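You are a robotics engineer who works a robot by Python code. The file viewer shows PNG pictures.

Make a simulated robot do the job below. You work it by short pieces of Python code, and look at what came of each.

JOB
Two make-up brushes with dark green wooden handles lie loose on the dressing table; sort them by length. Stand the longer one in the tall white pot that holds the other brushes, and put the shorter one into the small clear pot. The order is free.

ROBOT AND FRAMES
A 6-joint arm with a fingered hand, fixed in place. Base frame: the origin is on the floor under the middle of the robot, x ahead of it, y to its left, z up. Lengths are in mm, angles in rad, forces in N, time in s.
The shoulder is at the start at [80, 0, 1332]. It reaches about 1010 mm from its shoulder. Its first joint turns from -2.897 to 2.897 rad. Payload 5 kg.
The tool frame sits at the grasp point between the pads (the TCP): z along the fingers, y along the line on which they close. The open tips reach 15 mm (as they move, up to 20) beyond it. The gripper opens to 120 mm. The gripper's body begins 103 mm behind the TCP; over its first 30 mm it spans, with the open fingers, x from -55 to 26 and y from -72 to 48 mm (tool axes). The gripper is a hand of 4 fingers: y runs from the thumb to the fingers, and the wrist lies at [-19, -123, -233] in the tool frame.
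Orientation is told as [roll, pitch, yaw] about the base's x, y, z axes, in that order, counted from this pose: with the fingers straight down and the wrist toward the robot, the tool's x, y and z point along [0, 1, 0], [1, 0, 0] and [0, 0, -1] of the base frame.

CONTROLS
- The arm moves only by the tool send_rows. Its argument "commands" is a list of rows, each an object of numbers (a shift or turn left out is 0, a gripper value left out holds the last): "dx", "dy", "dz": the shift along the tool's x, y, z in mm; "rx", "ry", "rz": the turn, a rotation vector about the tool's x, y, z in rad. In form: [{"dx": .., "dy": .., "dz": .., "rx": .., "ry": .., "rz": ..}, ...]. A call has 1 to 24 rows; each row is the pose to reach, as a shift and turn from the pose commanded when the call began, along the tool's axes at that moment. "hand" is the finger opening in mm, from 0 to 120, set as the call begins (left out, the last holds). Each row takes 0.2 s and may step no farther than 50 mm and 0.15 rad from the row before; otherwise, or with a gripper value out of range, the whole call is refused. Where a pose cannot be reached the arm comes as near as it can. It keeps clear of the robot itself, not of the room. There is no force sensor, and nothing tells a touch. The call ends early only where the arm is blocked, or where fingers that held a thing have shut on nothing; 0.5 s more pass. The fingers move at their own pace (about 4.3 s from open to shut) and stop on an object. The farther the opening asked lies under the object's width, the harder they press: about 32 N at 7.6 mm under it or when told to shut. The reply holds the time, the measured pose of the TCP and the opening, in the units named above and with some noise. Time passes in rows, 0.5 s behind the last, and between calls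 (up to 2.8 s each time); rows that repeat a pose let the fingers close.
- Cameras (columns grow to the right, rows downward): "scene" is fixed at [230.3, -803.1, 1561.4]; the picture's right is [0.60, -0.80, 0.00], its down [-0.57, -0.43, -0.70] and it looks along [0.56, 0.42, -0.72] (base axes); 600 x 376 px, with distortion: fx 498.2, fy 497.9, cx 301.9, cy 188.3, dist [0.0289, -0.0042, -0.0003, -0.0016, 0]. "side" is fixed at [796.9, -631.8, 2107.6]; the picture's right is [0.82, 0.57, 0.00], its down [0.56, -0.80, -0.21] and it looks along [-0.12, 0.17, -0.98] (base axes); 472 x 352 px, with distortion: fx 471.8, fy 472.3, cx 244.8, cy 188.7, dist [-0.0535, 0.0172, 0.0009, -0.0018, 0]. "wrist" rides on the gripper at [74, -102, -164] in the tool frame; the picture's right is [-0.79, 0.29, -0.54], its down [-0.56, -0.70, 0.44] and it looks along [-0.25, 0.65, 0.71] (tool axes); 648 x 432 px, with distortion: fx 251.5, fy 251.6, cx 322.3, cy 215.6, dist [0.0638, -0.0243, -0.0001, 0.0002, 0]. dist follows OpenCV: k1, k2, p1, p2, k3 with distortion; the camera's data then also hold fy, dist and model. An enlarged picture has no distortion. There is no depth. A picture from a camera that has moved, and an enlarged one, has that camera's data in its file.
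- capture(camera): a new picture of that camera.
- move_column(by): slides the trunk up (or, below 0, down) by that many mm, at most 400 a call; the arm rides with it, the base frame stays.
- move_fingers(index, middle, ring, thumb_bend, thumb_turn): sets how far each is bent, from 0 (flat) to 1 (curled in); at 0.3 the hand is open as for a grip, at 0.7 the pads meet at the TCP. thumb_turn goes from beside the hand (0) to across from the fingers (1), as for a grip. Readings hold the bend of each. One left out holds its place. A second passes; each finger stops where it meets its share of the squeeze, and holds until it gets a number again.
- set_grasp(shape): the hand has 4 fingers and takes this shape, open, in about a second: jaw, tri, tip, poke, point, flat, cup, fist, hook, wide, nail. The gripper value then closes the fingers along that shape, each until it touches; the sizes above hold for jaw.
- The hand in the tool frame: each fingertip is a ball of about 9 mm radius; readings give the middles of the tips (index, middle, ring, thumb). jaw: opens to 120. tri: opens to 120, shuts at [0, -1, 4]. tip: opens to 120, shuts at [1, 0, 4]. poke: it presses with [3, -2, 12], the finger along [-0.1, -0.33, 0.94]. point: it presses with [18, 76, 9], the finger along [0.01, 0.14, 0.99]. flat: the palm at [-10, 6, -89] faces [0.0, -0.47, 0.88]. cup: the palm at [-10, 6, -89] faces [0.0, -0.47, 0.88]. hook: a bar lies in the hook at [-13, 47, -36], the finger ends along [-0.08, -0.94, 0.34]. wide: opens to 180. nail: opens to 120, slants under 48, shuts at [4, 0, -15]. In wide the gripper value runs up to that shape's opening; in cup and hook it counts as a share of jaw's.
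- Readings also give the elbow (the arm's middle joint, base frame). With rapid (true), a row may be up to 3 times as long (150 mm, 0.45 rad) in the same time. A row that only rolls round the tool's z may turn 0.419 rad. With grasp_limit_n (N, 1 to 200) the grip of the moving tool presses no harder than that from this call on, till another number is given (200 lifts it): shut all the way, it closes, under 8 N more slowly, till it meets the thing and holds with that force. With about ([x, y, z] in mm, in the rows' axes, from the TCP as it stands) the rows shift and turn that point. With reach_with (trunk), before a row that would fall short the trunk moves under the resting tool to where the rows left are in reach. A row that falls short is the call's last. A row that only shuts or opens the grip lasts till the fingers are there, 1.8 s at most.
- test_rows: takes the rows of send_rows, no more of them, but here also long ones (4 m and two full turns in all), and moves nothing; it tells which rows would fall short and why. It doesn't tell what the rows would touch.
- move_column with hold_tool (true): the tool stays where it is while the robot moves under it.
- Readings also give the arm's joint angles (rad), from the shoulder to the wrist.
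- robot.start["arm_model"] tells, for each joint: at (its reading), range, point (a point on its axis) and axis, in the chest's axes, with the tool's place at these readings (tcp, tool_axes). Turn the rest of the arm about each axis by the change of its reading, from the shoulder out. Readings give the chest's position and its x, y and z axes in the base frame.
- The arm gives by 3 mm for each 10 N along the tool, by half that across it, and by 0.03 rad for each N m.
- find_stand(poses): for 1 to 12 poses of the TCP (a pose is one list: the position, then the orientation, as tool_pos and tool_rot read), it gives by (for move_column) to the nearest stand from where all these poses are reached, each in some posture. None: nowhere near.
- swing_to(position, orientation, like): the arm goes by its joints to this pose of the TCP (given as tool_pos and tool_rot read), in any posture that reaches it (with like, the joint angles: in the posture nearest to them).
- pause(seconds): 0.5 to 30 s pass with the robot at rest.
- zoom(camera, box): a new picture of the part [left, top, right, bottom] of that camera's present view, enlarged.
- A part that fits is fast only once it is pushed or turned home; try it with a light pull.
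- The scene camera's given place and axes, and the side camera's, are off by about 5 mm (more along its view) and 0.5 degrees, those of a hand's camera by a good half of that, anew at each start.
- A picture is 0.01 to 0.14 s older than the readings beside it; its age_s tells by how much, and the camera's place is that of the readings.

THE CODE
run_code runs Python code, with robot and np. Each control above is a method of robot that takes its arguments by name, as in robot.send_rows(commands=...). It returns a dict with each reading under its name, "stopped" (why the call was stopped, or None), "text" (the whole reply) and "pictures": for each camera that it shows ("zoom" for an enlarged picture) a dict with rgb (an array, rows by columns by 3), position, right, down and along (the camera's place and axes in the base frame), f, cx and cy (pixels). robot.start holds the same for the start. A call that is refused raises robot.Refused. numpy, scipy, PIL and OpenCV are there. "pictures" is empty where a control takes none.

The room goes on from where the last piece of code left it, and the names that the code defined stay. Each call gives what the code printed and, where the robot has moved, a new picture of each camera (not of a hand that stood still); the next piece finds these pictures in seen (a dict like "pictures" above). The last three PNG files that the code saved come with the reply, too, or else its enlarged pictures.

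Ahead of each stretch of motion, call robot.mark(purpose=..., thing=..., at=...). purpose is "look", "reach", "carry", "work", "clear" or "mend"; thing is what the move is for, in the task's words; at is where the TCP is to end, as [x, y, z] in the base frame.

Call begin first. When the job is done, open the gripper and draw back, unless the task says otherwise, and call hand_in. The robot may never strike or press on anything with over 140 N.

Request:
begin()

```text
The code runs in /workdir/runs/start0.
time: 0.0
tool_pos: [541.3, -466.5, 1135.1]
tool_rot: [0.0, 0.0, -0.001]
finger_gap: 119.5
shape: jaw
bend: [0.3, 0.3, 0.3, 0.3, 0.97]
fingertips: [[7.9, 67.9, 4.1], [-13.7, 68.8, 5.1], [-35.3, 68.9, -0.3], [-0.1, -68.9, 2.7]]
joint angles: [0.963, 0.942, 0.0, 1.534, 0.574, -2.0, -0.592]
elbow: [280.2, -289.0, 1124.1]
trunk travel left (down, up): [-612.0, 228.0]
chest position: [0.2, 0.1, 1332.4]
chest axes: [[1.0, -0.0002, -0.0001], [0.0002, 1.0, 0.0002], [0.0001, -0.0002, 1.0]]
at 0 s; pictures: scene, wrist, side
```

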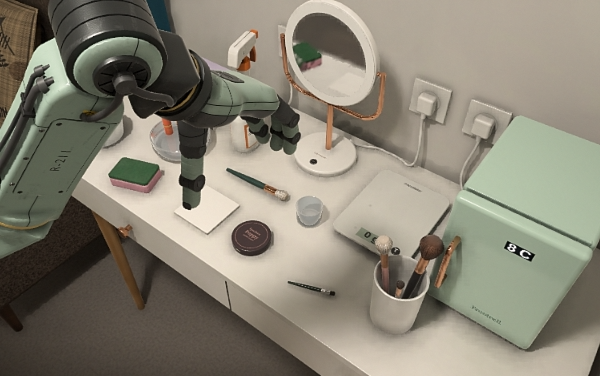

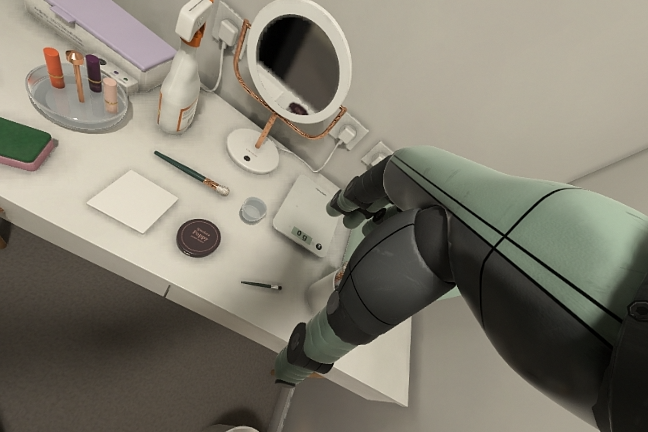

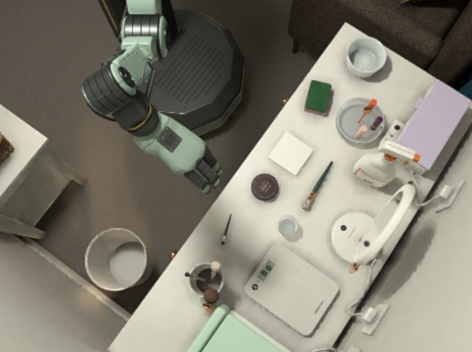

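```python
import json
from PIL import Image
print(robot.start.keys())
print(robot.start['arm_model'])
for k,v in robot.start['pictures'].items():
    print(k,{a:b for a,b in v.items() if a!='rgb'})
Z={}
def zoom(cam,box,name):
    r=robot.zoom(camera=cam,box=box)
    p=r['pictures']['zoom']
    Z[name]=p
    Image.fromarray(p['rgb']).save(name+'.png')
    print(name,p['rgb'].shape,{a:b for a,b in p.items() if a!='rgb'})
    return p
zoom('scene',[210,150,340,240],'sc_long')
zoom('side',[270,150,360,250],'si_long')
zoom('wrist',[140,130,280,235],'wr_long')
```

```text
dict_keys(['stopped', 'text', 'time', 'tool_pos', 'tool_rot', 'finger_gap', 'shape', 'bend', 'fingertips', 'joint angles', 'elbow', 'trunk travel left (down, up)', 'chest position', 'chest axes', 'pictures', 'arm_model'])
{'at': [0.96395, 0.94248, 0.0, 1.53362, 0.57439, -1.99997, -0.59184], 'range': [[-2.86234, 2.86234], [-1.15192, 2.16421], [0.0, 0.0], [0.03491, 2.56563], [-2.86234, 2.86234], [-2.00713, 2.00713], [-3.00197, 3.00197]], 'point': [[79.9, 0.3, 105.1], [79.9, 0.3, 0.1], [136.3, -80.9, -71.7], [280.7, -289.0, -207.9], [336.4, -369.2, -146.2], [417.8, -486.4, 35.6], [459.9, -486.4, -20.3]], 'axis': [[0.0001, -0.0002, -1.0], [-0.8214, -0.5703, 0.0], [0.0, 0.0, 0.0], [-0.8214, -0.5703, 0.0], [0.3521, -0.507, 0.7867], [-0.4458, -0.8299, -0.3354], [0.6018, -0.0005, -0.7986]], 'slides': [False, False, False, False, False, False, False], 'tcp': [540.7, -467.0, -197.4], 'tool_axes': [[0.0003, 1.0, -0.0004], [1.0, -0.0003, 0.0], [0.0, -0.0004, -1.0]]}
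scene {'position': array([ 230.3, -803.1, 1561.4]), 'right': array([ 0.6042, -0.7969,  0.    ]), 'down': array([-0.5706, -0.4326, -0.698 ]), 'along': array([ 0.5562,  0.4217, -0.7161]), 'f': 498.2, 'cx': 301.9, 'cy': 188.3, 'fy': 497.9, 'dist': array([ 0.0289, -0.0042, -0.0003, -0.0016,  0.    ]), 'model': 'radial', 'age_s': 0.025}
wrist {'position': array([ 439.6, -393.9, 1298.7]), 'right': array([ 0.2873, -0.7905,  0.5409]), 'down': array([-0.7016, -0.5581, -0.4431]), 'along': array([ 0.6522, -0.2523, -0.7149]), 'f': 251.5, 'cx': 322.3, 'cy': 215.6, 'fy': 251.6, 'dist': array([ 0.0638, -0.0243, -0.0001,  0.0002,  0.    ]), 'model': 'radial', 'age_s': 0.018}
side {'position': array([ 796.9, -631.8, 2107.6]), 'right': array([0.8194, 0.5733, 0.    ]), 'down': array([ 0.5602, -0.8007, -0.2122]), 'along': array([-0.1216,  0.1739, -0.9772]), 'f': 471.8, 'cx': 244.8, 'cy': 188.7, 'fy': 472.3, 'dist': array([-0.0535,  0.0172,  0.0009, -0.0018,  0.    ]), 'model': 'radial', 'age_s': 0.018}
sc_long (377, 600, 3) {'position': array([ 230.3, -803.1, 1561.4]), 'right': array([ 0.6042, -0.7969,  0.    ]), 'down': array([-0.5706, -0.4326, -0.698 ]), 'along': array([ 0.5562,  0.4217, -0.7161]), 'f': 2083.3, 'cx': 412.0, 'cy': 160.3, 'age_s': 0.025}
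si_long (351, 472, 3) {'position': array([ 796.9, -631.8, 2107.6]), 'right': array([0.8194, 0.5733, 0.    ]), 'down': array([ 0.5602, -0.8007, -0.2122]), 'along': array([-0.1216,  0.1739, -0.9772]), 'f': 1649.0, 'cx': -10.5, 'cy': 135.8, 'age_s': 0.018}
wr_long (436, 648, 3) {'position': array([ 439.6, -393.9, 1298.7]), 'right': array([ 0.2873, -0.7905,  0.5409]), 'down': array([-0.7016, -0.5581, -0.4431]), 'along': array([ 0.6522, -0.2523, -0.7149]), 'f': 1053.1, 'cx': 783.8, 'cy': 355.3, 'age_s': 0.018}
at 0 s; pictures: sc_long.png, si_long.png, wr_long.png
```

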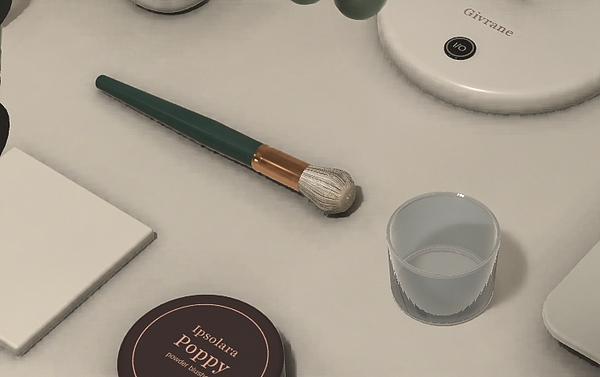

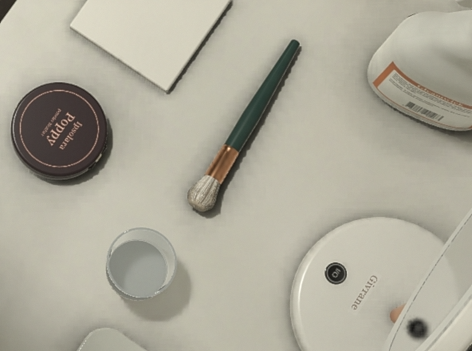

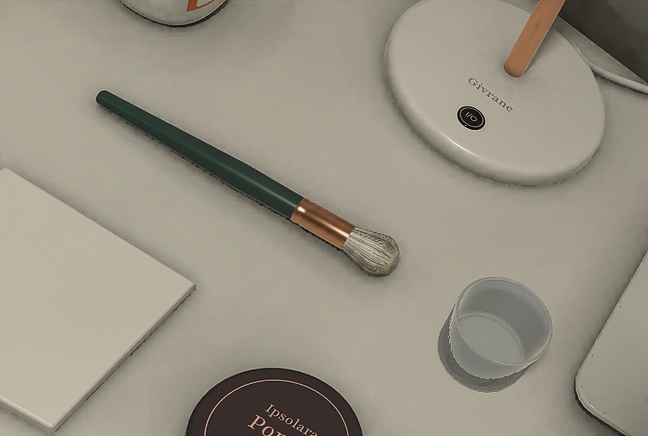

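```python
zoom('scene',[275,220,465,340],'sc_short')
zoom('side',[170,205,270,315],'si_short')
zoom('wrist',[230,245,350,325],'wr_short')
```

```text
sc_short (377, 600, 3) {'position': array([ 230.3, -803.1, 1561.4]), 'right': array([ 0.6042, -0.7969,  0.    ]), 'down': array([-0.5706, -0.4326, -0.698 ]), 'along': array([ 0.5562,  0.4217, -0.7161]), 'f': 1566.3, 'cx': 86.1, 'cy': -99.6, 'age_s': 0.025}
si_short (351, 472, 3) {'position': array([ 796.9, -631.8, 2107.6]), 'right': array([0.8194, 0.5733, 0.    ]), 'down': array([ 0.5602, -0.8007, -0.2122]), 'along': array([-0.1216,  0.1739, -0.9772]), 'f': 1500.0, 'cx': 314.8, 'cy': -52.0, 'age_s': 0.018}
wr_short (436, 648, 3) {'position': array([ 439.6, -393.9, 1298.7]), 'right': array([ 0.2873, -0.7905,  0.5409]), 'down': array([-0.7016, -0.5581, -0.4431]), 'along': array([ 0.6522, -0.2523, -0.7149]), 'f': 1366.9, 'cx': 497.4, 'cy': -154.8, 'age_s': 0.018}
at 0 s; pictures: sc_short.png, si_short.png, wr_short.png
```

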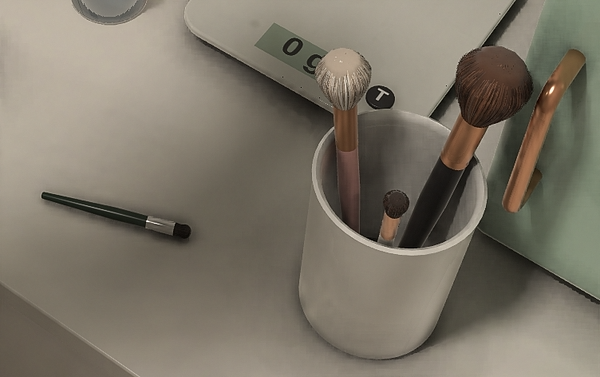

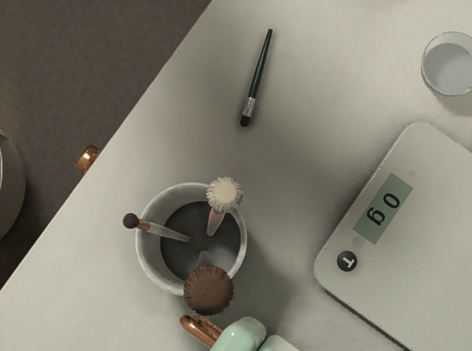

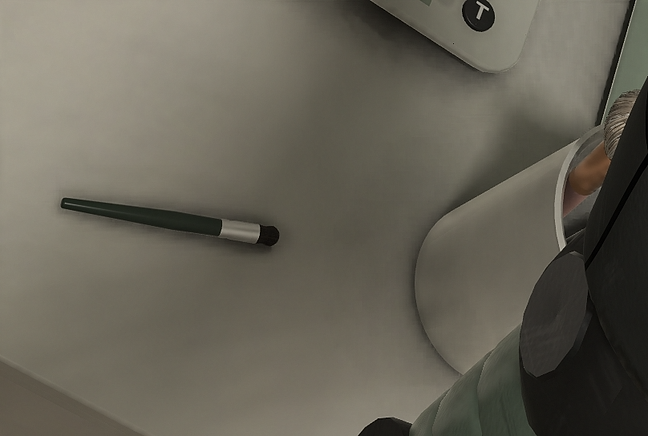

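```python
import cv2
np.set_printoptions(precision=2,suppress=True)
def ray(p,uv):
    if isinstance(p,str): p=Z[p]
    if 'dist' in p:
        K=np.array([[p['f'],0,p['cx']],[0,p.get('fy',p['f']),p['cy']],[0,0,1]])
        x,y=cv2.undistortPoints(np.array([[uv]],float),K,np.array(p['dist']))[0,0]
    else:
        x=(uv[0]-p['cx'])/p['f']; y=(uv[1]-p['cy'])/p['f']
    d=p['right']*x+p['down']*y+p['along']
    return np.array(p['position'],float),d/np.linalg.norm(d)
def tri(*obs):
    A=np.zeros((3,3));b=np.zeros(3);rs=[ray(*o) for o in obs]
    for o,d in rs:
        M=np.eye(3)-np.outer(d,d);A+=M;b+=M@o
    X=np.linalg.solve(A,b)
    return X,np.array([np.linalg.norm(np.cross(X-o,d)) for o,d in rs])
def onz(p,uv,z):
    o,d=ray(p,uv);return o+d*(z-o[2])/d[2]
def proj(p,X):
    if isinstance(p,str): p=Z[p]
    v=np.array(X,float)-p['position'];z=v@p['along'];x=v@p['right']/z;y=v@p['down']/z
    if 'dist' in p:
        k1,k2,p1,p2,k3=p['dist'];r2=x*x+y*y;s=1+k1*r2+k2*r2*r2
        x,y=x*s+2*p1*x*y+p2*(r2+2*x*x),y*s+p1*(r2+2*y*y)+2*p2*x*y
    return np.stack([p['f']*x+p['cx'],p.get('fy',p['f'])*y+p['cy']],-1)
print('long tail',tri(('sc_long',(99,81)),('si_long',(296,42)),('wr_long',(100,97))))
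print('long ferrule start',tri(('sc_long',(257,156)),('si_long',(231,148)),('wr_long',(298,210))))
print('long ferrule end',tri(('sc_long',(304,178)),('si_long',(214,177)),('wr_long',(349,238))))
print('long tip',tri(('sc_long',(352,199)),('si_long',(196,209)),('wr_long',(396,262))))
print('I/O',tri(('sc_long',(459,47)),('si_long',(336,273)),('wr_long',(470.5,117.5))))
print('card corner',tri(('sc_long',(156,233)),('si_long',(167,91)),('wr_long',(195,285))))
print('short tail',tri(('sc_short',(42,195)),('si_short',(270,29)),('wr_short',(62,203))))
print('short ferr',tri(('sc_short',(147,222)),('si_short',(251,98)),('wr_short',(221,228))))
print('short tip',tri(('sc_short',(190,233)),('si_short',(243,126)),('wr_short',(279,237))))
print('T',tri(('sc_short',(380,97)),('si_short',(346,261)),('wr_short',(479,13))))
print('clear rim ctr',tri(('sc_long',(444,236)),('si_long',(141,263)),('wr_long',(503,322))))
print('clear bottom ctr',tri(('sc_long',(441,283)),('wr_long',(484,349))))
print('white rim ctr',tri(('sc_short',(399,180)),('si_short',(191,238))))
print('pink head',tri(('sc_short',(344,75)),('si_short',(225,194))))
print('brown head',tri(('sc_short',(493,82)),('si_short',(209,289))))
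print('small head',tri(('sc_short',(395,202)),('si_short',(131,221))))
```

```text
long tail (array([ 790.61, -173.9 ,  772.29]), array([8.92, 8.  , 1.15]))
long ferrule start (array([ 795.89, -282.93,  776.98]), array([8.93, 7.62, 1.56]))
long ferrule end (array([ 798.17, -312.27,  777.54]), array([8.3 , 6.76, 1.75]))
long tip (array([ 801.18, -341.42,  777.95]), array([8.05, 7.9 , 0.55]))
I/O (array([ 922.58, -321.01,  782.61]), array([8.55, 8.26, 0.57]))
card corner (array([ 726.26, -272.16,  771.82]), array([7.5 , 6.69, 0.87]))
short tail (array([ 637.11, -471.29,  770.2 ]), array([7.72, 7.5 , 1.07]))
short ferr (array([ 659.58, -532.16,  770.81]), array([7.75, 7.21, 1.25]))
short tip (array([ 668.53, -556.43,  770.89]), array([7.61, 7.21, 1.33]))
T (array([ 810.81, -599.72,  784.86]), array([7.64, 8.08, 0.95]))
clear rim ctr (array([ 789.53, -408.19,  803.75]), array([7.72, 7.95, 0.34]))
clear bottom ctr (array([ 777.31, -407.9 ,  785.41]), array([2.32, 2.32]))
white rim ctr (array([ 697.42, -659.51,  881.47]), array([6.59, 6.59]))
pink head (array([ 703.11, -616.34,  930.03]), array([6.21, 6.21]))
brown head (array([ 735.92, -681.01,  940.92]), array([6.29, 6.29]))
small head (array([ 655.1 , -674.19,  925.72]), array([6.9, 6.9]))
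at 0 s; pictures: none, as the robot has not moved
```

```python
S0=robot.start['pictures']
zoom('side',[175,250,240,310],'si_pot')
zoom('scene',[150,60,330,220],'sc_hand')
zoom('side',[110,90,240,205],'si_hand')
```

```text
si_pot (351, 472, 3) {'position': array([ 796.9, -631.8, 2107.6]), 'right': array([0.82, 0.57, 0.  ]), 'down': array([ 0.56, -0.8 , -0.21]), 'along': array([-0.12,  0.17, -0.98]), 'f': 2747.5, 'cx': 453.4, 'cy': -357.1, 'age_s': 0.018}
sc_hand (377, 600, 3) {'position': array([ 230.3, -803.1, 1561.4]), 'right': array([ 0.6, -0.8,  0. ]), 'down': array([-0.57, -0.43, -0.7 ]), 'along': array([ 0.56,  0.42, -0.72]), 'f': 1174.0, 'cx': 445.0, 'cy': 301.7, 'age_s': 0.025}
si_hand (351, 472, 3) {'position': array([ 796.9, -631.8, 2107.6]), 'right': array([0.82, 0.57, 0.  ]), 'down': array([ 0.56, -0.8 , -0.21]), 'along': array([-0.12,  0.17, -0.98]), 'f': 1432.4, 'cx': 448.8, 'cy': 301.2, 'age_s': 0.018}
at 0 s; pictures: si_pot.png, sc_hand.png, si_hand.png
```

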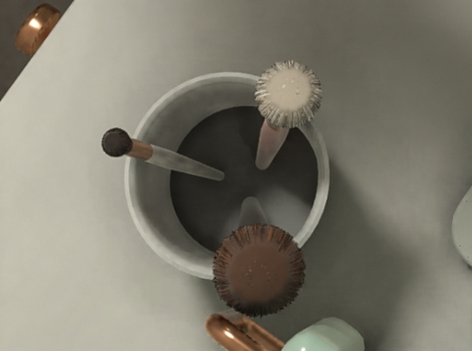

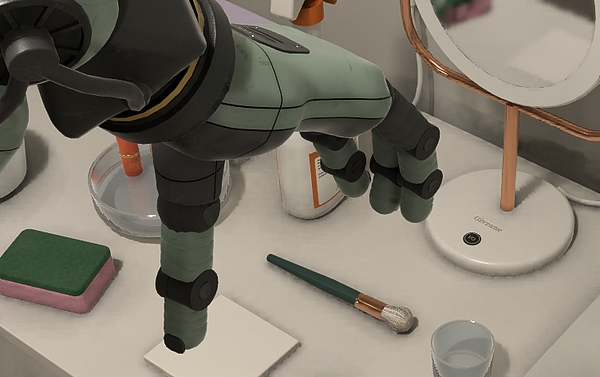

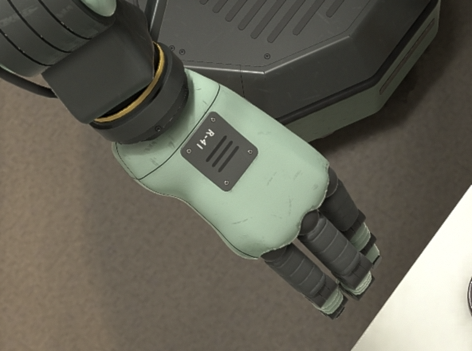

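```python
zoom('scene',[270,185,350,237],'sc_clear')
zoom('side',[260,205,320,249],'si_clear')
zoom('wrist',[213,184,293,237],'wr_clear')
```

```text
sc_clear (377, 600, 3) {'position': array([ 230.3, -803.1, 1561.4]), 'right': array([ 0.6, -0.8,  0. ]), 'down': array([-0.57, -0.43, -0.7 ]), 'along': array([ 0.56,  0.42, -0.72]), 'f': 3606.7, 'cx': 241.2, 'cy': 23.6, 'age_s': 0.025}
si_clear (351, 472, 3) {'position': array([ 796.9, -631.8, 2107.6]), 'right': array([0.82, 0.57, 0.  ]), 'down': array([ 0.56, -0.8 , -0.21]), 'along': array([-0.12,  0.17, -0.98]), 'f': 3696.6, 'cx': -119.0, 'cy': -125.0, 'age_s': 0.018}
wr_clear (436, 648, 3) {'position': array([ 439.6, -393.9, 1298.7]), 'right': array([ 0.29, -0.79,  0.54]), 'down': array([-0.7 , -0.56, -0.44]), 'along': array([ 0.65, -0.25, -0.71]), 'f': 2065.5, 'cx': 888.3, 'cy': 259.5, 'age_s': 0.018}
at 0 s; pictures: sc_clear.png, si_clear.png, wr_clear.png
```

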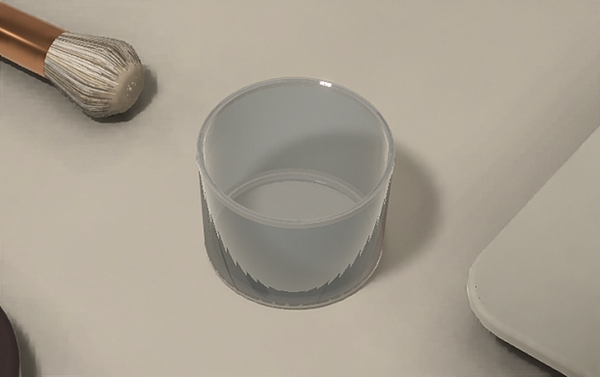

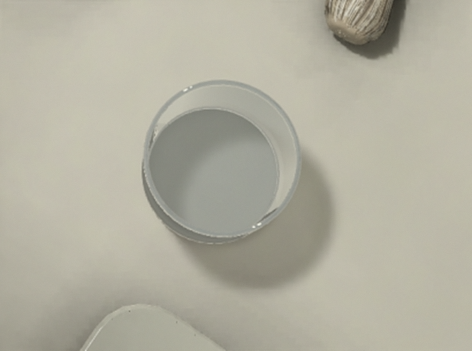

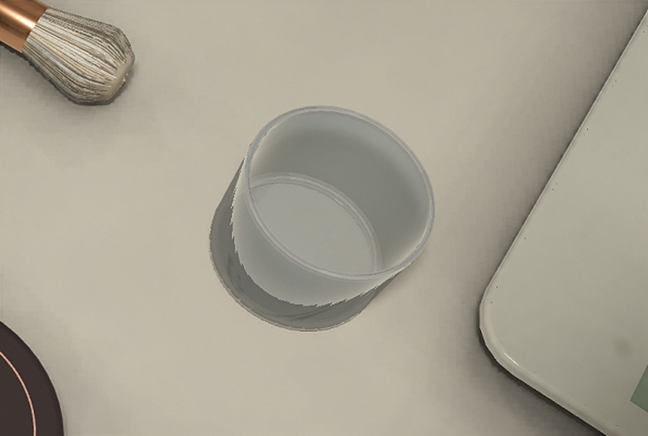

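```python
from scipy.spatial.transform import Rotation as Rot
from scipy.optimize import least_squares
R0=np.array([[0,1,0],[1,0,0],[0,0,-1]],float).T
def Rm(rpy): return Rot.from_euler('xyz',rpy).as_matrix()@R0
def rpy(R): return Rot.from_matrix(R@R0.T).as_euler('xyz')
def pose(r): return np.array(r['tool_pos'],float),Rm(r['tool_rot'])
def tips(r):
    p,R=pose(r);return p+np.array(r['fingertips'])@R.T
def overlay(p,pts,name,rad=None,scale=2,lines=None):
    if isinstance(p,str): p=Z[p]
    im=cv2.resize(p['rgb'],None,fx=scale,fy=scale,interpolation=cv2.INTER_CUBIC).copy()
    for X in pts:
        uv=(proj(p,X)+0.5)*scale-0.5
        r=2 if rad is None else rad*p['f']/((np.array(X)-p['position'])@p['along'])*scale
        cv2.circle(im,tuple(int(round(a)) for a in uv),int(round(r)),(255,0,0),1,cv2.LINE_AA)
    for L in (lines or []):
        uv=(proj(p,np.array(L))+0.5)*scale-0.5
        cv2.polylines(im,[np.round(uv*16).astype(np.int32)],False,(0,120,255),1,cv2.LINE_AA,4)
    Image.fromarray(im).save(name)
T=tips(robot.start);print(T)
zoom('wrist',[250,150,450,400],'wr_hand')
overlay('sc_hand',T,'o1.png',9);overlay('si_hand',T,'o2.png',9);overlay('wr_hand',T,'o3.png',9)
```

```text
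[[ 609.21 -458.67 1131.  ]
 [ 610.09 -480.27 1130.  ]
 [ 610.16 -501.87 1135.4 ]
 [ 472.4  -466.53 1132.4 ]]
wr_hand (436, 648, 3) {'position': array([ 439.6, -393.9, 1298.7]), 'right': array([ 0.29, -0.79,  0.54]), 'down': array([-0.7 , -0.56, -0.44]), 'along': array([ 0.65, -0.25, -0.71]), 'f': 448.2, 'cx': 276.0, 'cy': 116.1, 'age_s': 0.018}
at 0 s; pictures: o1.png, o2.png, o3.png
```

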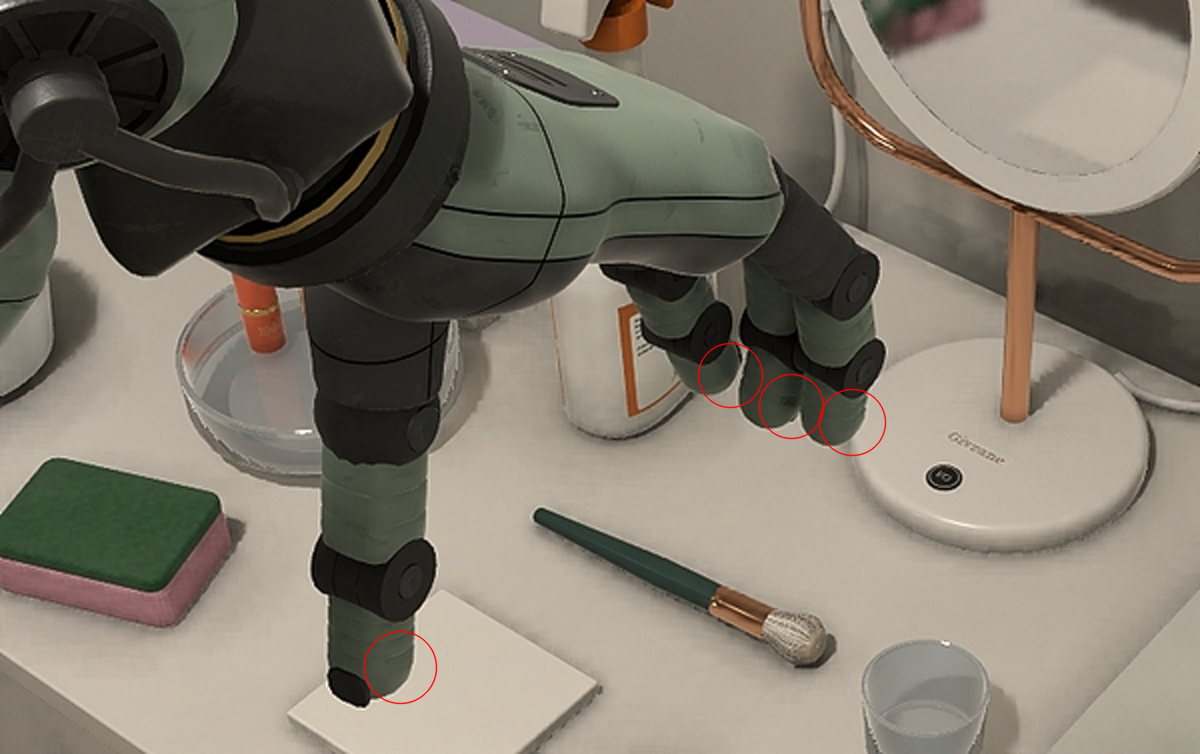

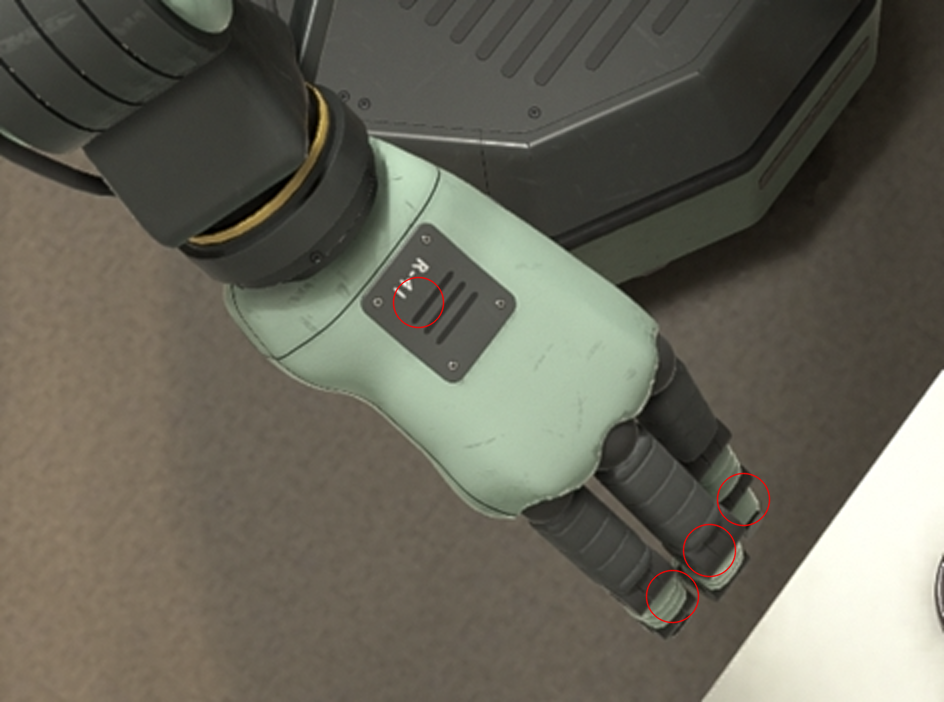

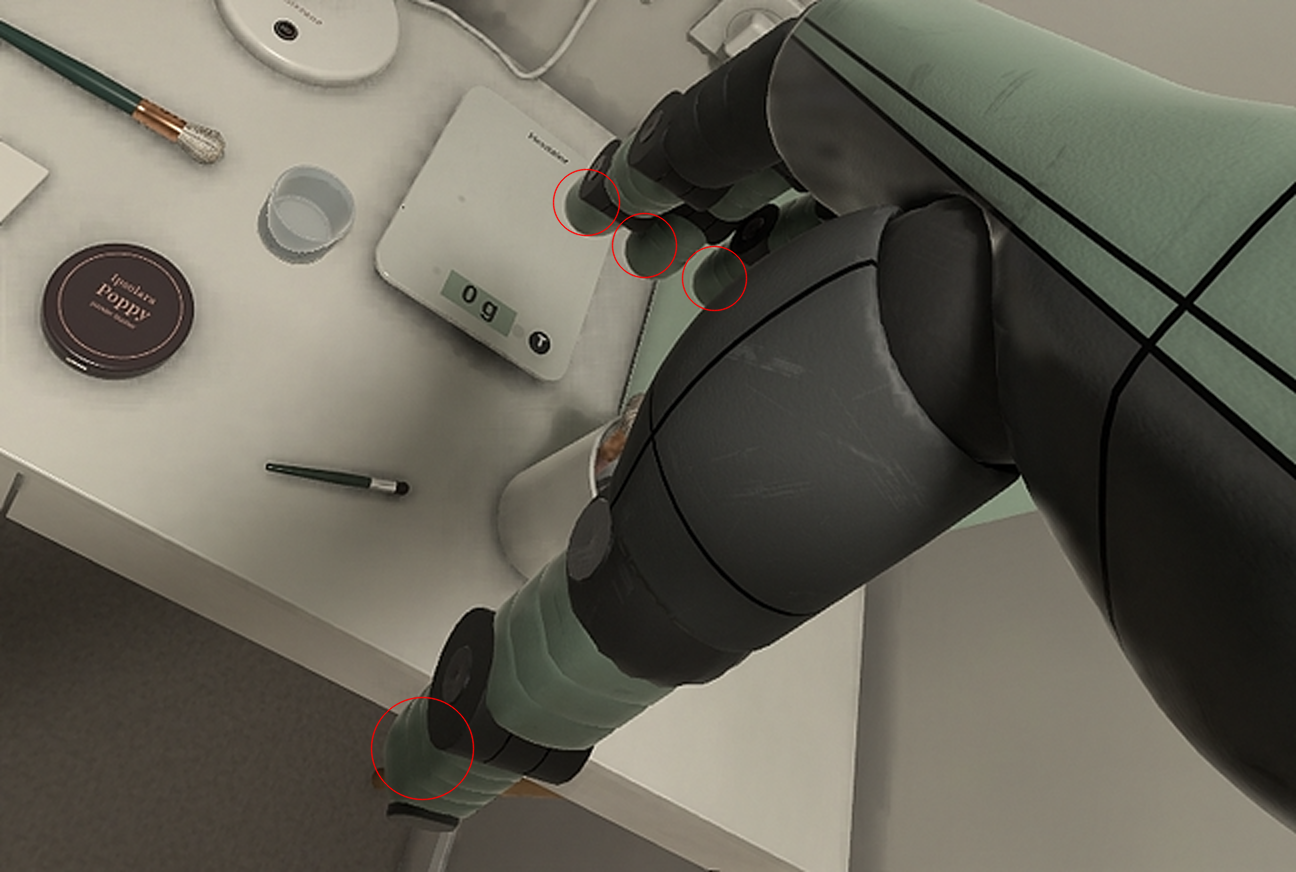

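```python
AM=robot.start['arm_model']
q_at=np.array(AM['at']);PT=np.array(AM['point']);AX=np.array(AM['axis']);RG=np.array(AM['range'])
def fk(q,chest=np.array([0.2,0.1,1332.4])):
    R=np.eye(3);t=np.zeros(3);pts=[]
    for i in range(7):
        pts.append(R@PT[i]+t+chest)
        if i==2: continue
        Ri=Rot.from_rotvec(AX[i]/np.linalg.norm(AX[i])*(q[i]-q_at[i])).as_matrix()
        t=t+R@(PT[i]-Ri@PT[i]);R=R@Ri
    return R@np.array(AM['tcp'])+t+chest,R@np.array(AM['tool_axes']).T,np.array(pts)
IDX=[0,1,3,4,5,6]
def ik(p,R,q0,cz=1332.4):
    ch=np.array([0.2,0.1,cz])
    def f(x):
        q=np.zeros(7);q[IDX]=x
        a,b,_=fk(q,ch)
        return np.r_[a-p,300*Rot.from_matrix(b@R.T).as_rotvec()]
    x0=np.clip(np.array(q0)[IDX],RG[IDX,0]+1e-4,RG[IDX,1]-1e-4)
    s=least_squares(f,x0,bounds=(RG[IDX,0],RG[IDX,1]))
    q=np.zeros(7);q[IDX]=s.x
    return q,np.linalg.norm(s.fun)
def allik(p,R,cz,n=14):
    rng=np.random.default_rng(0);out=[]
    for k in range(n):
        q0=q_at.copy() if k==0 else rng.uniform(RG[:,0],RG[:,1]);q0[0]=0.6
        q,e=ik(p,R,q0,cz)
        if e<1 and not any(np.abs(q-o).max()<0.05 for o in out): out.append(q)
    return out
def Rtool(yaw,theta,lean=0):
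    # yaw about base z; theta: tool +x dips down; lean: turn about tool x
    return Rot.from_euler('z',yaw,degrees=True).as_matrix()@Rot.from_euler('x',-theta,degrees=True).as_matrix()@R0@Rot.from_euler('x',lean,degrees=True).as_matrix()
print(fk(np.array(robot.start['joint angles']))[:2])
cands={'pickS':([659,-531,775],Rtool(20,0)),'pickL':([797,-298,780],Rtool(3.6,0)),'pickL-25':([797,-298,780],Rtool(3.6,-25)),
 'clear y20':([795,-425,825],Rtool(20,50)),'clear y50':([805,-420,825],Rtool(50,50)),
 'white y50 75':([675,-640,930],Rtool(50,75)),'white y50 90':([675,-640,930],Rtool(50,90)),'white y30 90':([675,-640,930],Rtool(30,90))}
for cz in [1332,1230,1130]:
    print('chest',cz)
    for k,(p,R) in cands.items():
        for q in allik(np.array(p,float),R,cz):
            P=fk(q,np.array([0,0,cz]))[2]
            print('  ',k,q,'elbow',P[3].round(),'wrist',P[5].round())
```

```text
(array([ 541.24, -466.45, 1134.77]), array([[-0.,  1., -0.],
       [ 1.,  0., -0.],
       [-0., -0., -1.]]))
chest 1332
   pickL [ 0.5   0.99  0.    0.32  0.47 -0.79 -0.81] elbow [ 396. -173. 1139.] wrist [ 675. -325. 1013.]
   pickL [ 0.5   0.98  0.    0.32 -2.68  0.8   2.34] elbow [ 396. -173. 1139.] wrist [ 675. -325. 1013.]
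   clear y20 [ 0.52  0.68  0.    0.85  0.14 -0.51 -1.26] elbow [ 329. -143. 1041.] wrist [ 623. -311.  990.]
   clear y50 [ 0.67  0.87  0.    0.49  1.   -0.76 -2.39] elbow [ 344. -207. 1098.] wrist [ 599. -408.  990.]
   clear y50 [ 0.67  0.87  0.    0.5  -2.14  0.76  0.75] elbow [ 344. -207. 1098.] wrist [ 599. -408.  990.]
   white y30 90 [ 0.93  0.72  0.    0.67 -1.27  0.56 -0.35] elbow [ 257. -237. 1050.] wrist [ 452. -500.  950.]
chest 1230
   pickL [ 0.5   0.87  0.    0.85  0.35 -1.18 -0.61] elbow [ 375. -161.  998.] wrist [ 675. -325. 1013.]
   pickL [ 0.5   0.87  0.    0.85 -2.79  1.18  2.54] elbow [ 375. -161.  998.] wrist [ 675. -325. 1013.]
   clear y20 [ 0.52  0.68  0.    1.15  0.09 -0.8  -1.21] elbow [ 329. -143.  939.] wrist [ 623. -311.  990.]
   clear y50 [ 0.67  0.8   0.    0.94  0.76 -1.   -2.02] elbow [ 330. -196.  973.] wrist [ 599. -408.  990.]
   clear y50 [ 0.67  0.8   0.    0.94 -2.38  1.    1.12] elbow [ 330. -196.  973.] wrist [ 599. -408.  990.]
   white y50 75 [ 1.04  0.91  0.    0.77  1.26 -1.05 -2.73] elbow [ 254. -298. 1011.] wrist [ 427. -593. 1009.]
   white y50 75 [ 1.04  0.91  0.    0.77 -1.88  1.05  0.41] elbow [ 254. -298. 1011.] wrist [ 427. -593. 1009.]
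   white y50 90 [ 1.05  0.87  0.    0.67 -1.55  1.   -0.03] elbow [ 248. -291.  997.] wrist [ 417. -584.  950.]
   white y30 90 [ 0.93  0.66  0.    1.07  1.3  -0.55 -2.83] elbow [ 248. -226.  933.] wrist [ 452. -500.  949.]
   white y30 90 [ 0.93  0.66  0.    1.07 -1.84  0.55  0.31] elbow [ 248. -226.  933.] wrist [ 452. -500.  950.]
chest 1130
   pickL [ 0.5   0.93  0.    1.03  0.33 -1.41 -0.52] elbow [ 387. -168.  918.] wrist [ 675. -325. 1013.]
   pickL [ 0.5   0.93  0.    1.03 -2.81  1.41  2.62] elbow [ 387. -168.  918.] wrist [ 675. -325. 1013.]
   pickL-25 [ 0.61  1.22  0.    0.34  0.73 -1.3  -0.63] elbow [ 403. -227. 1025.] wrist [ 681. -422.  983.]
   pickL-25 [ 0.61  1.34  0.    0.07  0.76 -1.19 -0.74] elbow [ 412. -232. 1075.] wrist [ 681. -422.  983.]
   pickL-25 [ 0.61  1.22  0.    0.35 -2.42  1.3   2.51] elbow [ 403. -227. 1025.] wrist [ 681. -422.  983.]
   clear y20 [ 0.52  0.76  0.    1.31  0.08 -1.04 -1.18] elbow [ 347. -153.  862.] wrist [ 623. -311.  990.]
   clear y50 [ 0.67  0.85  0.    1.12  0.68 -1.18 -1.84] elbow [ 341. -205.  892.] wrist [ 599. -408.  990.]
   clear y50 [ 0.67  0.85  0.    1.12 -2.46  1.18  1.3 ] elbow [ 341. -205.  891.] wrist [ 599. -408.  990.]
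   white y50 75 [ 1.04  0.96  0.    0.97  1.14 -1.14 -2.47] elbow [ 259. -306.  927.] wrist [ 427. -593. 1009.]
   white y50 75 [ 1.04  0.96  0.    0.97 -2.    1.14  0.67] elbow [ 259. -306.  927.] wrist [ 427. -593. 1009.]
   white y50 90 [ 1.05  0.87  0.    0.96  1.4  -1.02 -2.83] elbow [ 248. -292.  898.] wrist [ 417. -585.  949.]
   white y50 90 [ 1.05  0.87  0.    0.96 -1.74  1.02  0.31] elbow [ 248. -291.  898.] wrist [ 417. -584.  950.]
   white y30 90 [ 0.93  0.72  0.    1.27  0.97 -0.66 -2.43] elbow [ 257. -238.  848.] wrist [ 452. -500.  950.]
   white y30 90 [ 0.93  0.72  0.    1.27 -2.17  0.66  0.72] elbow [ 257. -238.  848.] wrist [ 452. -500.  949.]
at 0 s; pictures: none, as the robot has not moved
```

```python
SZ={'scene':(600,376),'side':(472,352),'wrist':(648,432)}
def zoomat(cam,X,mag=6,base=None):
    p=base if base is not None else (robot.capture(camera='wrist')['pictures']['wrist'] if cam=='wrist' else S0[cam])
    W,H=SZ[cam]
    if (np.array(X)-p['position'])@p['along']<20: return None
    u,v=proj(p,X)
    if not(5<u<W-5 and 5<v<H-5): return None
    w,h=W/mag,H/mag
    l=min(max(u-w/2,0),W-w);t=min(max(v-h/2,0),H-h)
    return robot.zoom(camera=cam,box=[int(l),int(t),int(l+w),int(t+h)])['pictures']['zoom']
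def rect(p,X,half=25,res=0.25):
    g=np.arange(-half,half+1e-6,res)
    xx,yy=np.meshgrid(g,g,indexing='ij')
    P=np.stack([X[0]-xx,X[1]-yy,np.full_like(xx,X[2])],-1)
    uv=proj(p,P).astype(np.float32)
    return cv2.remap(p['rgb'],uv[...,0],uv[...,1],cv2.INTER_CUBIC)
LM={'io':np.array([922.6,-321,782.6]),'T':np.array([810.8,-599.7,784.9])}
LM['poppy']=tri((S0['scene'],(252,235)),(S0['side'],(264,187)),(S0['wrist'],(199,236)))[0]
LM['disp']=tri(('sc_short',(293,46)),('si_short',(388,201)),('wr_hand',(234,146)))[0]
LM['west']=tri((S0['scene'],(413,187)),(S0['side'],(319,308)),('wr_hand',(274,74)))[0]
LM['giv']=tri(('sc_long',(488,22)),('si_long',(365,293)),('wr_long',(490,94)))[0]
LM['card']=np.array([726.3,-272.2,771.8])
LM['card2']=tri((S0['scene'],(207,233)),(S0['side'],(295,176)),(S0['wrist'],(144,233)))[0]
print(LM)
VIEWS={}
def record(cam,key):
    base=robot.capture(camera=cam)
    b=base['pictures'][cam]
    VIEWS[key]={'cam':cam,'full':b,'r':{k:v for k,v in base.items() if k!='pictures'},'z':{k:zoomat(cam,X,6,b) for k,X in LM.items()}}
record('scene','sc');record('side','si');record('wrist','w0')
def sheet(keys,name):
    rows=[]
    for key in keys:
        rows.append(np.hstack([rect(VIEWS[key]['z'][k],X) if VIEWS[key]['z'].get(k) is not None else np.zeros((201,201,3),np.uint8) for k,X in LM.items()]))
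    Image.fromarray(np.vstack(rows)).save(name)
sheet(['sc','si','w0'],'sheet.png')
print(VIEWS['w0']['r'])
```

```text
{'io': array([ 922.6, -321. ,  782.6]), 'T': array([ 810.8, -599.7,  784.9]), 'poppy': array([ 671.39, -352.57,  785.59]), 'disp': array([ 812.17, -535.41,  784.97]), 'west': array([ 987.17, -544.24,  782.87]), 'giv': array([ 950.68, -320.66,  781.07]), 'card': array([ 726.3, -272.2,  771.8]), 'card2': array([ 691.3 , -228.42,  657.41])}
{'stopped': None, 'text': 'taken', 'taken': ''}
at 0 s; pictures: sheet.png
```

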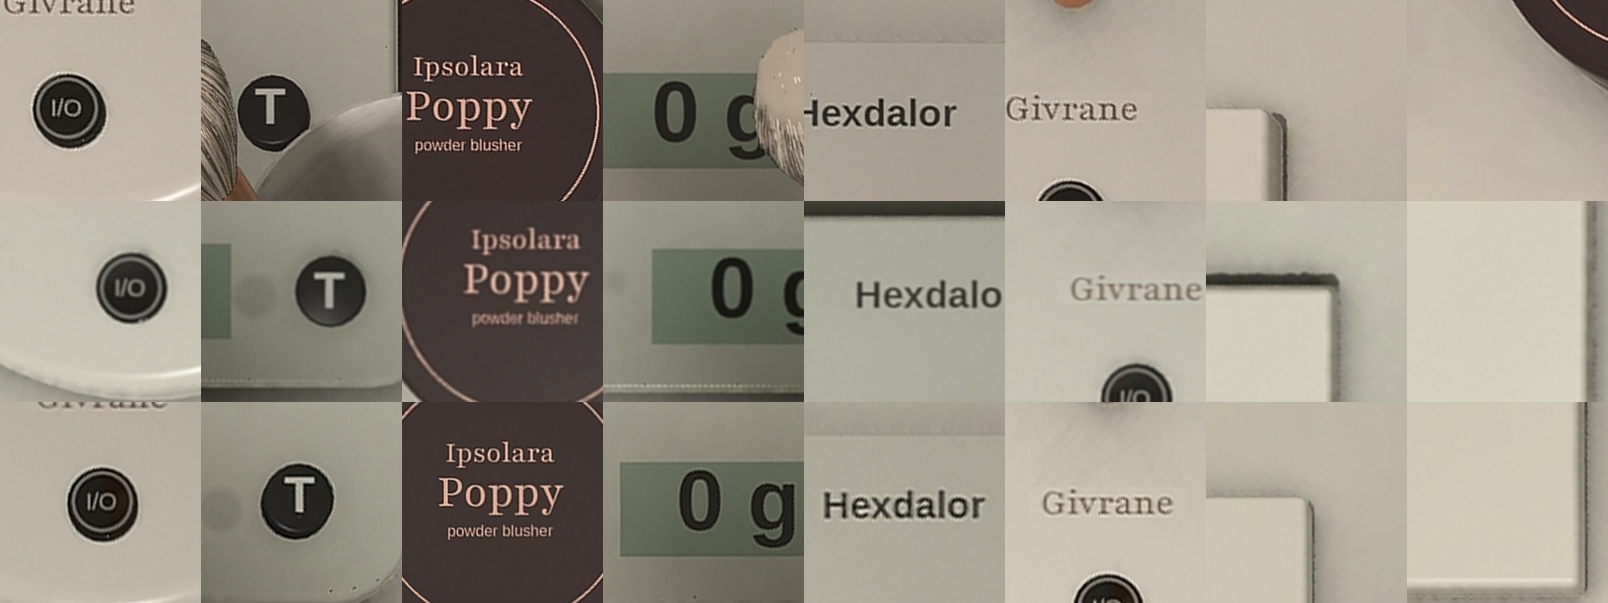

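```python
del LM['card2'],LM['card']
TH={'io':(18,20),'T':(20,20),'poppy':(55,62),'disp':(38,28),'west':(18,55),'giv':(18,55)}
def gray(a): return cv2.GaussianBlur(cv2.cvtColor(a,cv2.COLOR_RGB2GRAY).astype(np.float32),(0,0),1.2)
def match(key,k):
    p=VIEWS[key]['z'].get(k)
    if p is None: return None
    a,b=TH[k];X=LM[k]
    t=gray(rect(VIEWS['w0']['z'][k],X))[100-a:101+a,100-b:101+b]
    im=gray(rect(p,X,half=35))
    m=cv2.matchTemplate(im,t,cv2.TM_CCOEFF_NORMED)
    i,j=np.unravel_index(m.argmax(),m.shape)
    if m[i,j]<0.85 or min(i,j)==0 or i==m.shape[0]-1 or j==m.shape[1]-1: return None
    di=0.5*(m[i-1,j]-m[i+1,j])/(m[i-1,j]-2*m[i,j]+m[i+1,j]);dj=0.5*(m[i,j-1]-m[i,j+1])/(m[i,j-1]-2*m[i,j]+m[i,j+1])
    P=X-np.array([(i+di+a-140)*0.25,(j+dj+b-140)*0.25,0])
    return nrm(p,proj(p,P)),m[i,j]
def Rc(p): 
    U,_,V=np.linalg.svd(np.array([p['right'],p['down'],p['along']]).T);return U@V
def nrm(p,uv):
    if isinstance(p,str): p=Z[p]
    o,d=ray(p,uv);c=np.linalg.solve(np.array([p['right'],p['down'],p['along']]).T,d);return c[:2]/c[2]
OBS=[] # (view, name, xy, sigma)
def addview(key):
    for k in TH:
        m=match(key,k)
        if m is not None: OBS.append((key,k,m[0],0.0003));print(key,k,round(float(m[1]),2),end='; ')
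    print()
for key in ['sc','si','w0']: addview(key)
FIX={}
def addfix(view,name,X,p,uv,sig):
    FIX[name]=np.array(X);OBS.append((view,name,nrm(p,uv),sig))
addfix('sc','t0_ring',T[2],'sc_hand',(415.5,206.5),0.002)
addfix('sc','t0_mid',T[1],'sc_hand',(385,199),0.002)
addfix('sc','t0_idx',T[0],'sc_hand',(353,182),0.003)
addfix('sc','t0_th',T[3],'sc_hand',(188,330),0.003)
CAL={'scene':np.zeros(6),'side':np.zeros(6),'wrist':np.zeros(6)};VD={};PTS={}
def campose(p,d):
    R=Rc(p);return p['position']+R@d[:3],R@Rot.from_rotvec(d[3:]).as_matrix()
def ba(verbose=True):
    names=sorted({o[1] for o in OBS if o[1] not in FIX});wv=sorted({o[0] for o in OBS if VIEWS[o[0]]['cam']=='wrist'})
    cams=['scene','side','wrist']
    x0=np.r_[np.zeros(18+6*len(wv)),np.concatenate([PTS.get(n,LM.get(n)) for n in names])]
    def un(x):
        C={c:x[6*i:6*i+6]*np.r_[1,1,1,1e-3,1e-3,1e-3] for i,c in enumerate(cams)}
        V={v:x[18+6*i:24+6*i]*np.r_[1,1,1,1e-3,1e-3,1e-3] for i,v in enumerate(wv)}
        P={n:x[18+6*len(wv)+3*i:][:3] for i,n in enumerate(names)}
        return C,V,P
    def f(x):
        C,V,P=un(x);r=[]
        r+=list(C['scene']/np.r_[4,4,7,.006,.006,.006]);r+=list(C['side']/np.r_[4,4,7,.006,.006,.006]);r+=list(C['wrist']/np.r_[2.2,2.2,3.5,.0035,.0035,.0035])
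        for v in wv: r+=list(V[v]/np.r_[.3,.3,.3,.0007,.0007,.0007])
        cp={v:campose(VIEWS[v]['full'],C[VIEWS[v]['cam']]+V.get(v,0)) for v in {o[0] for o in OBS}}
        for v,n,xy,s in OBS:
            o,R=cp[v];c=R.T@((FIX[n] if n in FIX else P[n])-o);r+=list((c[:2]/c[2]-xy)/s)
        r.append((P['disp'][2]-P['west'][2])/0.5)
        return np.array(r)
    s=least_squares(f,x0);C,V,P=un(s.x);CAL.update(C);VD.update(V);PTS.update(P)
    sd=np.sqrt(np.diag(np.linalg.inv(s.jac.T@s.jac)))
    if verbose:
        print('cost',2*s.cost,'n',len(s.fun)-len(x0))
        for i,c in enumerate(cams): print(c,s.x[6*i:6*i+6],sd[6*i:6*i+6])
        for i,n in enumerate(names): print(n,P[n],sd[18+6*len(wv)+3*i:][:3])
    return s
def addpt(name,*obs,sig=0.0007):
    for v,p,uv in obs: OBS.append((v,name,nrm(p,uv),sig))
    if name not in PTS: PTS[name]=tri(*[(p,uv) for v,p,uv in obs])[0]
addpt('L_tail',('sc','sc_long',(99,81)),('si','si_long',(296,42)),('w0','wr_long',(100,97)),sig=0.0012)
addpt('L_f0',('sc','sc_long',(257,156)),('si','si_long',(231,148)),('w0','wr_long',(298,210)),sig=0.0015)
addpt('L_f1',('sc','sc_long',(304,178)),('si','si_long',(214,177)),('w0','wr_long',(349,238)),sig=0.0015)
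addpt('S_tail',('sc','sc_short',(42,195)),('si','si_short',(270,29)),('w0','wr_short',(62,203)))
addpt('S_f0',('sc','sc_short',(147,222)),('si','si_short',(251,98)),('w0','wr_short',(221,228)))
addpt('S_tip',('sc','sc_short',(190,233)),('si','si_short',(243,126)),('w0','wr_short',(279,237)))
s=ba()
for cz in [1150,1120,1090,1060]:
    for th in [0,4,8]:
        q,e=ik(np.array([657,-527,775.]),Rtool(20,th),[0.8,1.1,0,0.6,0.6,-1.4,-0.8],cz);print(cz,th,q,round(e,1))
```

```text
sc io 0.98; sc T 0.99; sc poppy 0.97; sc disp 0.99; sc west 0.98; sc giv 0.97; 
si io 0.94; si T 0.97; si poppy 0.95; si disp 0.99; si west 0.98; si giv 0.98; 
w0 io 1.0; w0 T 1.0; w0 poppy 1.0; w0 disp 1.0; w0 west 1.0; w0 giv 1.0; 
cost 9.013310905374766 n 45
scene [ 3.11  1.39  2.21 -0.98  4.23 -1.56] [1.98 1.88 3.5  2.78 2.93 2.92]
side [ 0.66 -1.59  2.57  4.17  0.75 -2.89] [3.51 3.52 5.38 2.8  3.11 2.8 ]
wrist [-0.71 -0.08 -2.94 -1.04  0.55  1.31] [1.83 1.6  2.02 2.51 2.63 2.76]
L_f0 [ 796.2  -282.57  775.22] [3.46 2.95 4.82]
L_f1 [ 798.41 -312.26  776.15] [3.43 2.79 4.76]
L_tail [ 791.45 -172.39  769.62] [3.39 3.56 4.76]
S_f0 [ 659.58 -531.94  769.56] [2.38 1.88 4.07]
S_tail [ 637.41 -470.64  767.82] [2.29 1.99 4.09]
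S_tip [ 668.54 -556.21  769.75] [2.43 1.86 4.07]
T [ 809.15 -599.44  785.41] [3.03 1.89 3.95]
disp [ 812.53 -535.72  782.83] [3.02 1.94 3.97]
giv [ 950.69 -319.89  780.68] [3.83 2.75 4.06]
io [ 922.67 -320.19  782.01] [3.66 2.71 4.03]
poppy [ 671.2  -351.24  783.12] [2.4  2.37 3.91]
west [ 986.64 -544.36  782.76] [4.01 2.13 4.03]
1150 0 [ 0.9   1.29  0.    0.21  0.63 -1.29 -1.36] 10.3
1150 4 [ 0.89  1.22  0.    0.34  0.61 -1.32 -1.34] 0.0
1150 8 [ 0.88  1.09  0.    0.63  0.57 -1.39 -1.29] 0.0
1120 0 [ 0.9   1.33  0.    0.21  0.62 -1.34 -1.33] 6.5
1120 4 [ 0.89  1.2   0.    0.48  0.59 -1.41 -1.28] 0.0
1120 8 [ 0.88  1.1   0.    0.7   0.56 -1.45 -1.25] 0.0
1090 0 [ 0.9   1.37  0.    0.21  0.62 -1.37 -1.31] 3.6
1090 4 [ 0.89  1.21  0.    0.55  0.59 -1.48 -1.24] 0.0
1090 8 [ 0.88  1.12  0.    0.74  0.56 -1.5  -1.21] 0.0
1060 0 [ 0.9   1.41  0.    0.21  0.62 -1.41 -1.28] 1.6
1060 4 [ 0.89  1.23  0.    0.59  0.58 -1.53 -1.2 ] 0.0
1060 8 [ 0.88  1.15  0.    0.77  0.56 -1.55 -1.18] 0.0
at 0 s; pictures: none, as the robot has not moved
```

```python
def show(r):
    for k in ['stopped','time','tool_pos','tool_rot','finger_gap','shape','bend','fingertips','joint angles','elbow','chest position']:
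        print(k,':',r.get(k) if not isinstance(r.get(k),np.ndarray) else r[k].round(3).tolist())
robot.mark(purpose='reach',thing='the shorter make-up brush',at=[657,-527,760])
r=robot.move_column(by=-225);show(r)
r=robot.set_grasp(shape='nail');show(r)
last=r
record('wrist','w1');addview('w1');s=ba()
```

```text
stopped : None
time : 3.4
tool_pos : [541.0, -466.5, 911.1]
tool_rot : [0.0, 0.0, -0.001]
finger_gap : 119.5
shape : jaw
bend : [0.3, 0.3, 0.3, 0.3, 0.97]
fingertips : [[7.9, 67.9, 4.1], [-13.7, 68.8, 5.1], [-35.3, 68.9, -0.3], [0.3, -70.7, 1.2]]
joint angles : [0.963, 0.942, 0.0, 1.534, 0.574, -2.0, -0.592]
elbow : [277.0, -291.5, 899.4]
chest position : [-1.0, -0.6, 1108.0]
stopped : None
time : 4.2
tool_pos : [541.0, -466.5, 910.7]
tool_rot : [0.0, 0.0, -0.002]
finger_gap : 113.0
shape : nail
bend : [0.31, 0.91, 0.92, 0.3, 0.97]
fingertips : [[0.0, 67.5, 2.4], [-12.3, -4.2, -51.0], [-33.2, -8.7, -59.6], [0.3, -70.7, 1.2]]
joint angles : [0.963, 0.942, 0.0, 1.534, 0.574, -2.0, -0.592]
elbow : [277.0, -291.5, 899.4]
chest position : [-1.0, -0.7, 1107.9]
w1 io 0.97; w1 poppy 0.98; w1 west 0.97; w1 giv 0.95; 
cost 15.525680006872593 n 53
scene [ 3.49  1.39  2.31 -1.14  3.57 -2.21] [1.88 1.7  2.87 2.45 2.72 2.61]
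side [ 0.3  -1.61  1.96  4.24  1.58 -3.31] [3.49 3.52 3.41 2.74 2.9  2.76]
wrist [-0.17 -1.28 -3.   -2.74 -1.22  1.38] [1.66 1.32 1.93 2.09 2.03 2.35]
L_f0 [ 796.89 -281.44  773.79] [2.76 2.19 3.62]
L_f1 [ 799.1  -311.21  774.74] [2.73 2.11 3.57]
L_tail [ 792.14 -170.89  768.11] [2.68 2.42 3.45]
S_f0 [ 660.01 -531.52  768.42] [1.98 1.63 2.65]
S_tail [ 637.81 -470.11  766.55] [1.95 1.66 2.66]
S_tip [ 668.98 -555.84  768.65] [2.   1.62 2.66]
T [ 809.8 -599.   784.3] [2.17 1.69 2.49]
disp [ 813.18 -535.17  781.67] [2.12 1.71 2.47]
giv [ 951.6  -318.75  779.22] [2.45 2.07 2.47]
io [ 923.6  -319.07  780.43] [2.38 2.03 2.45]
poppy [ 671.76 -350.37  781.48] [1.95 1.76 2.39]
west [ 987.49 -543.63  781.64] [2.51 1.93 2.49]
at 4 s; pictures: scene, wrist, side, 048_zoom.png, 049_zoom.png, 050_zoom.png
```

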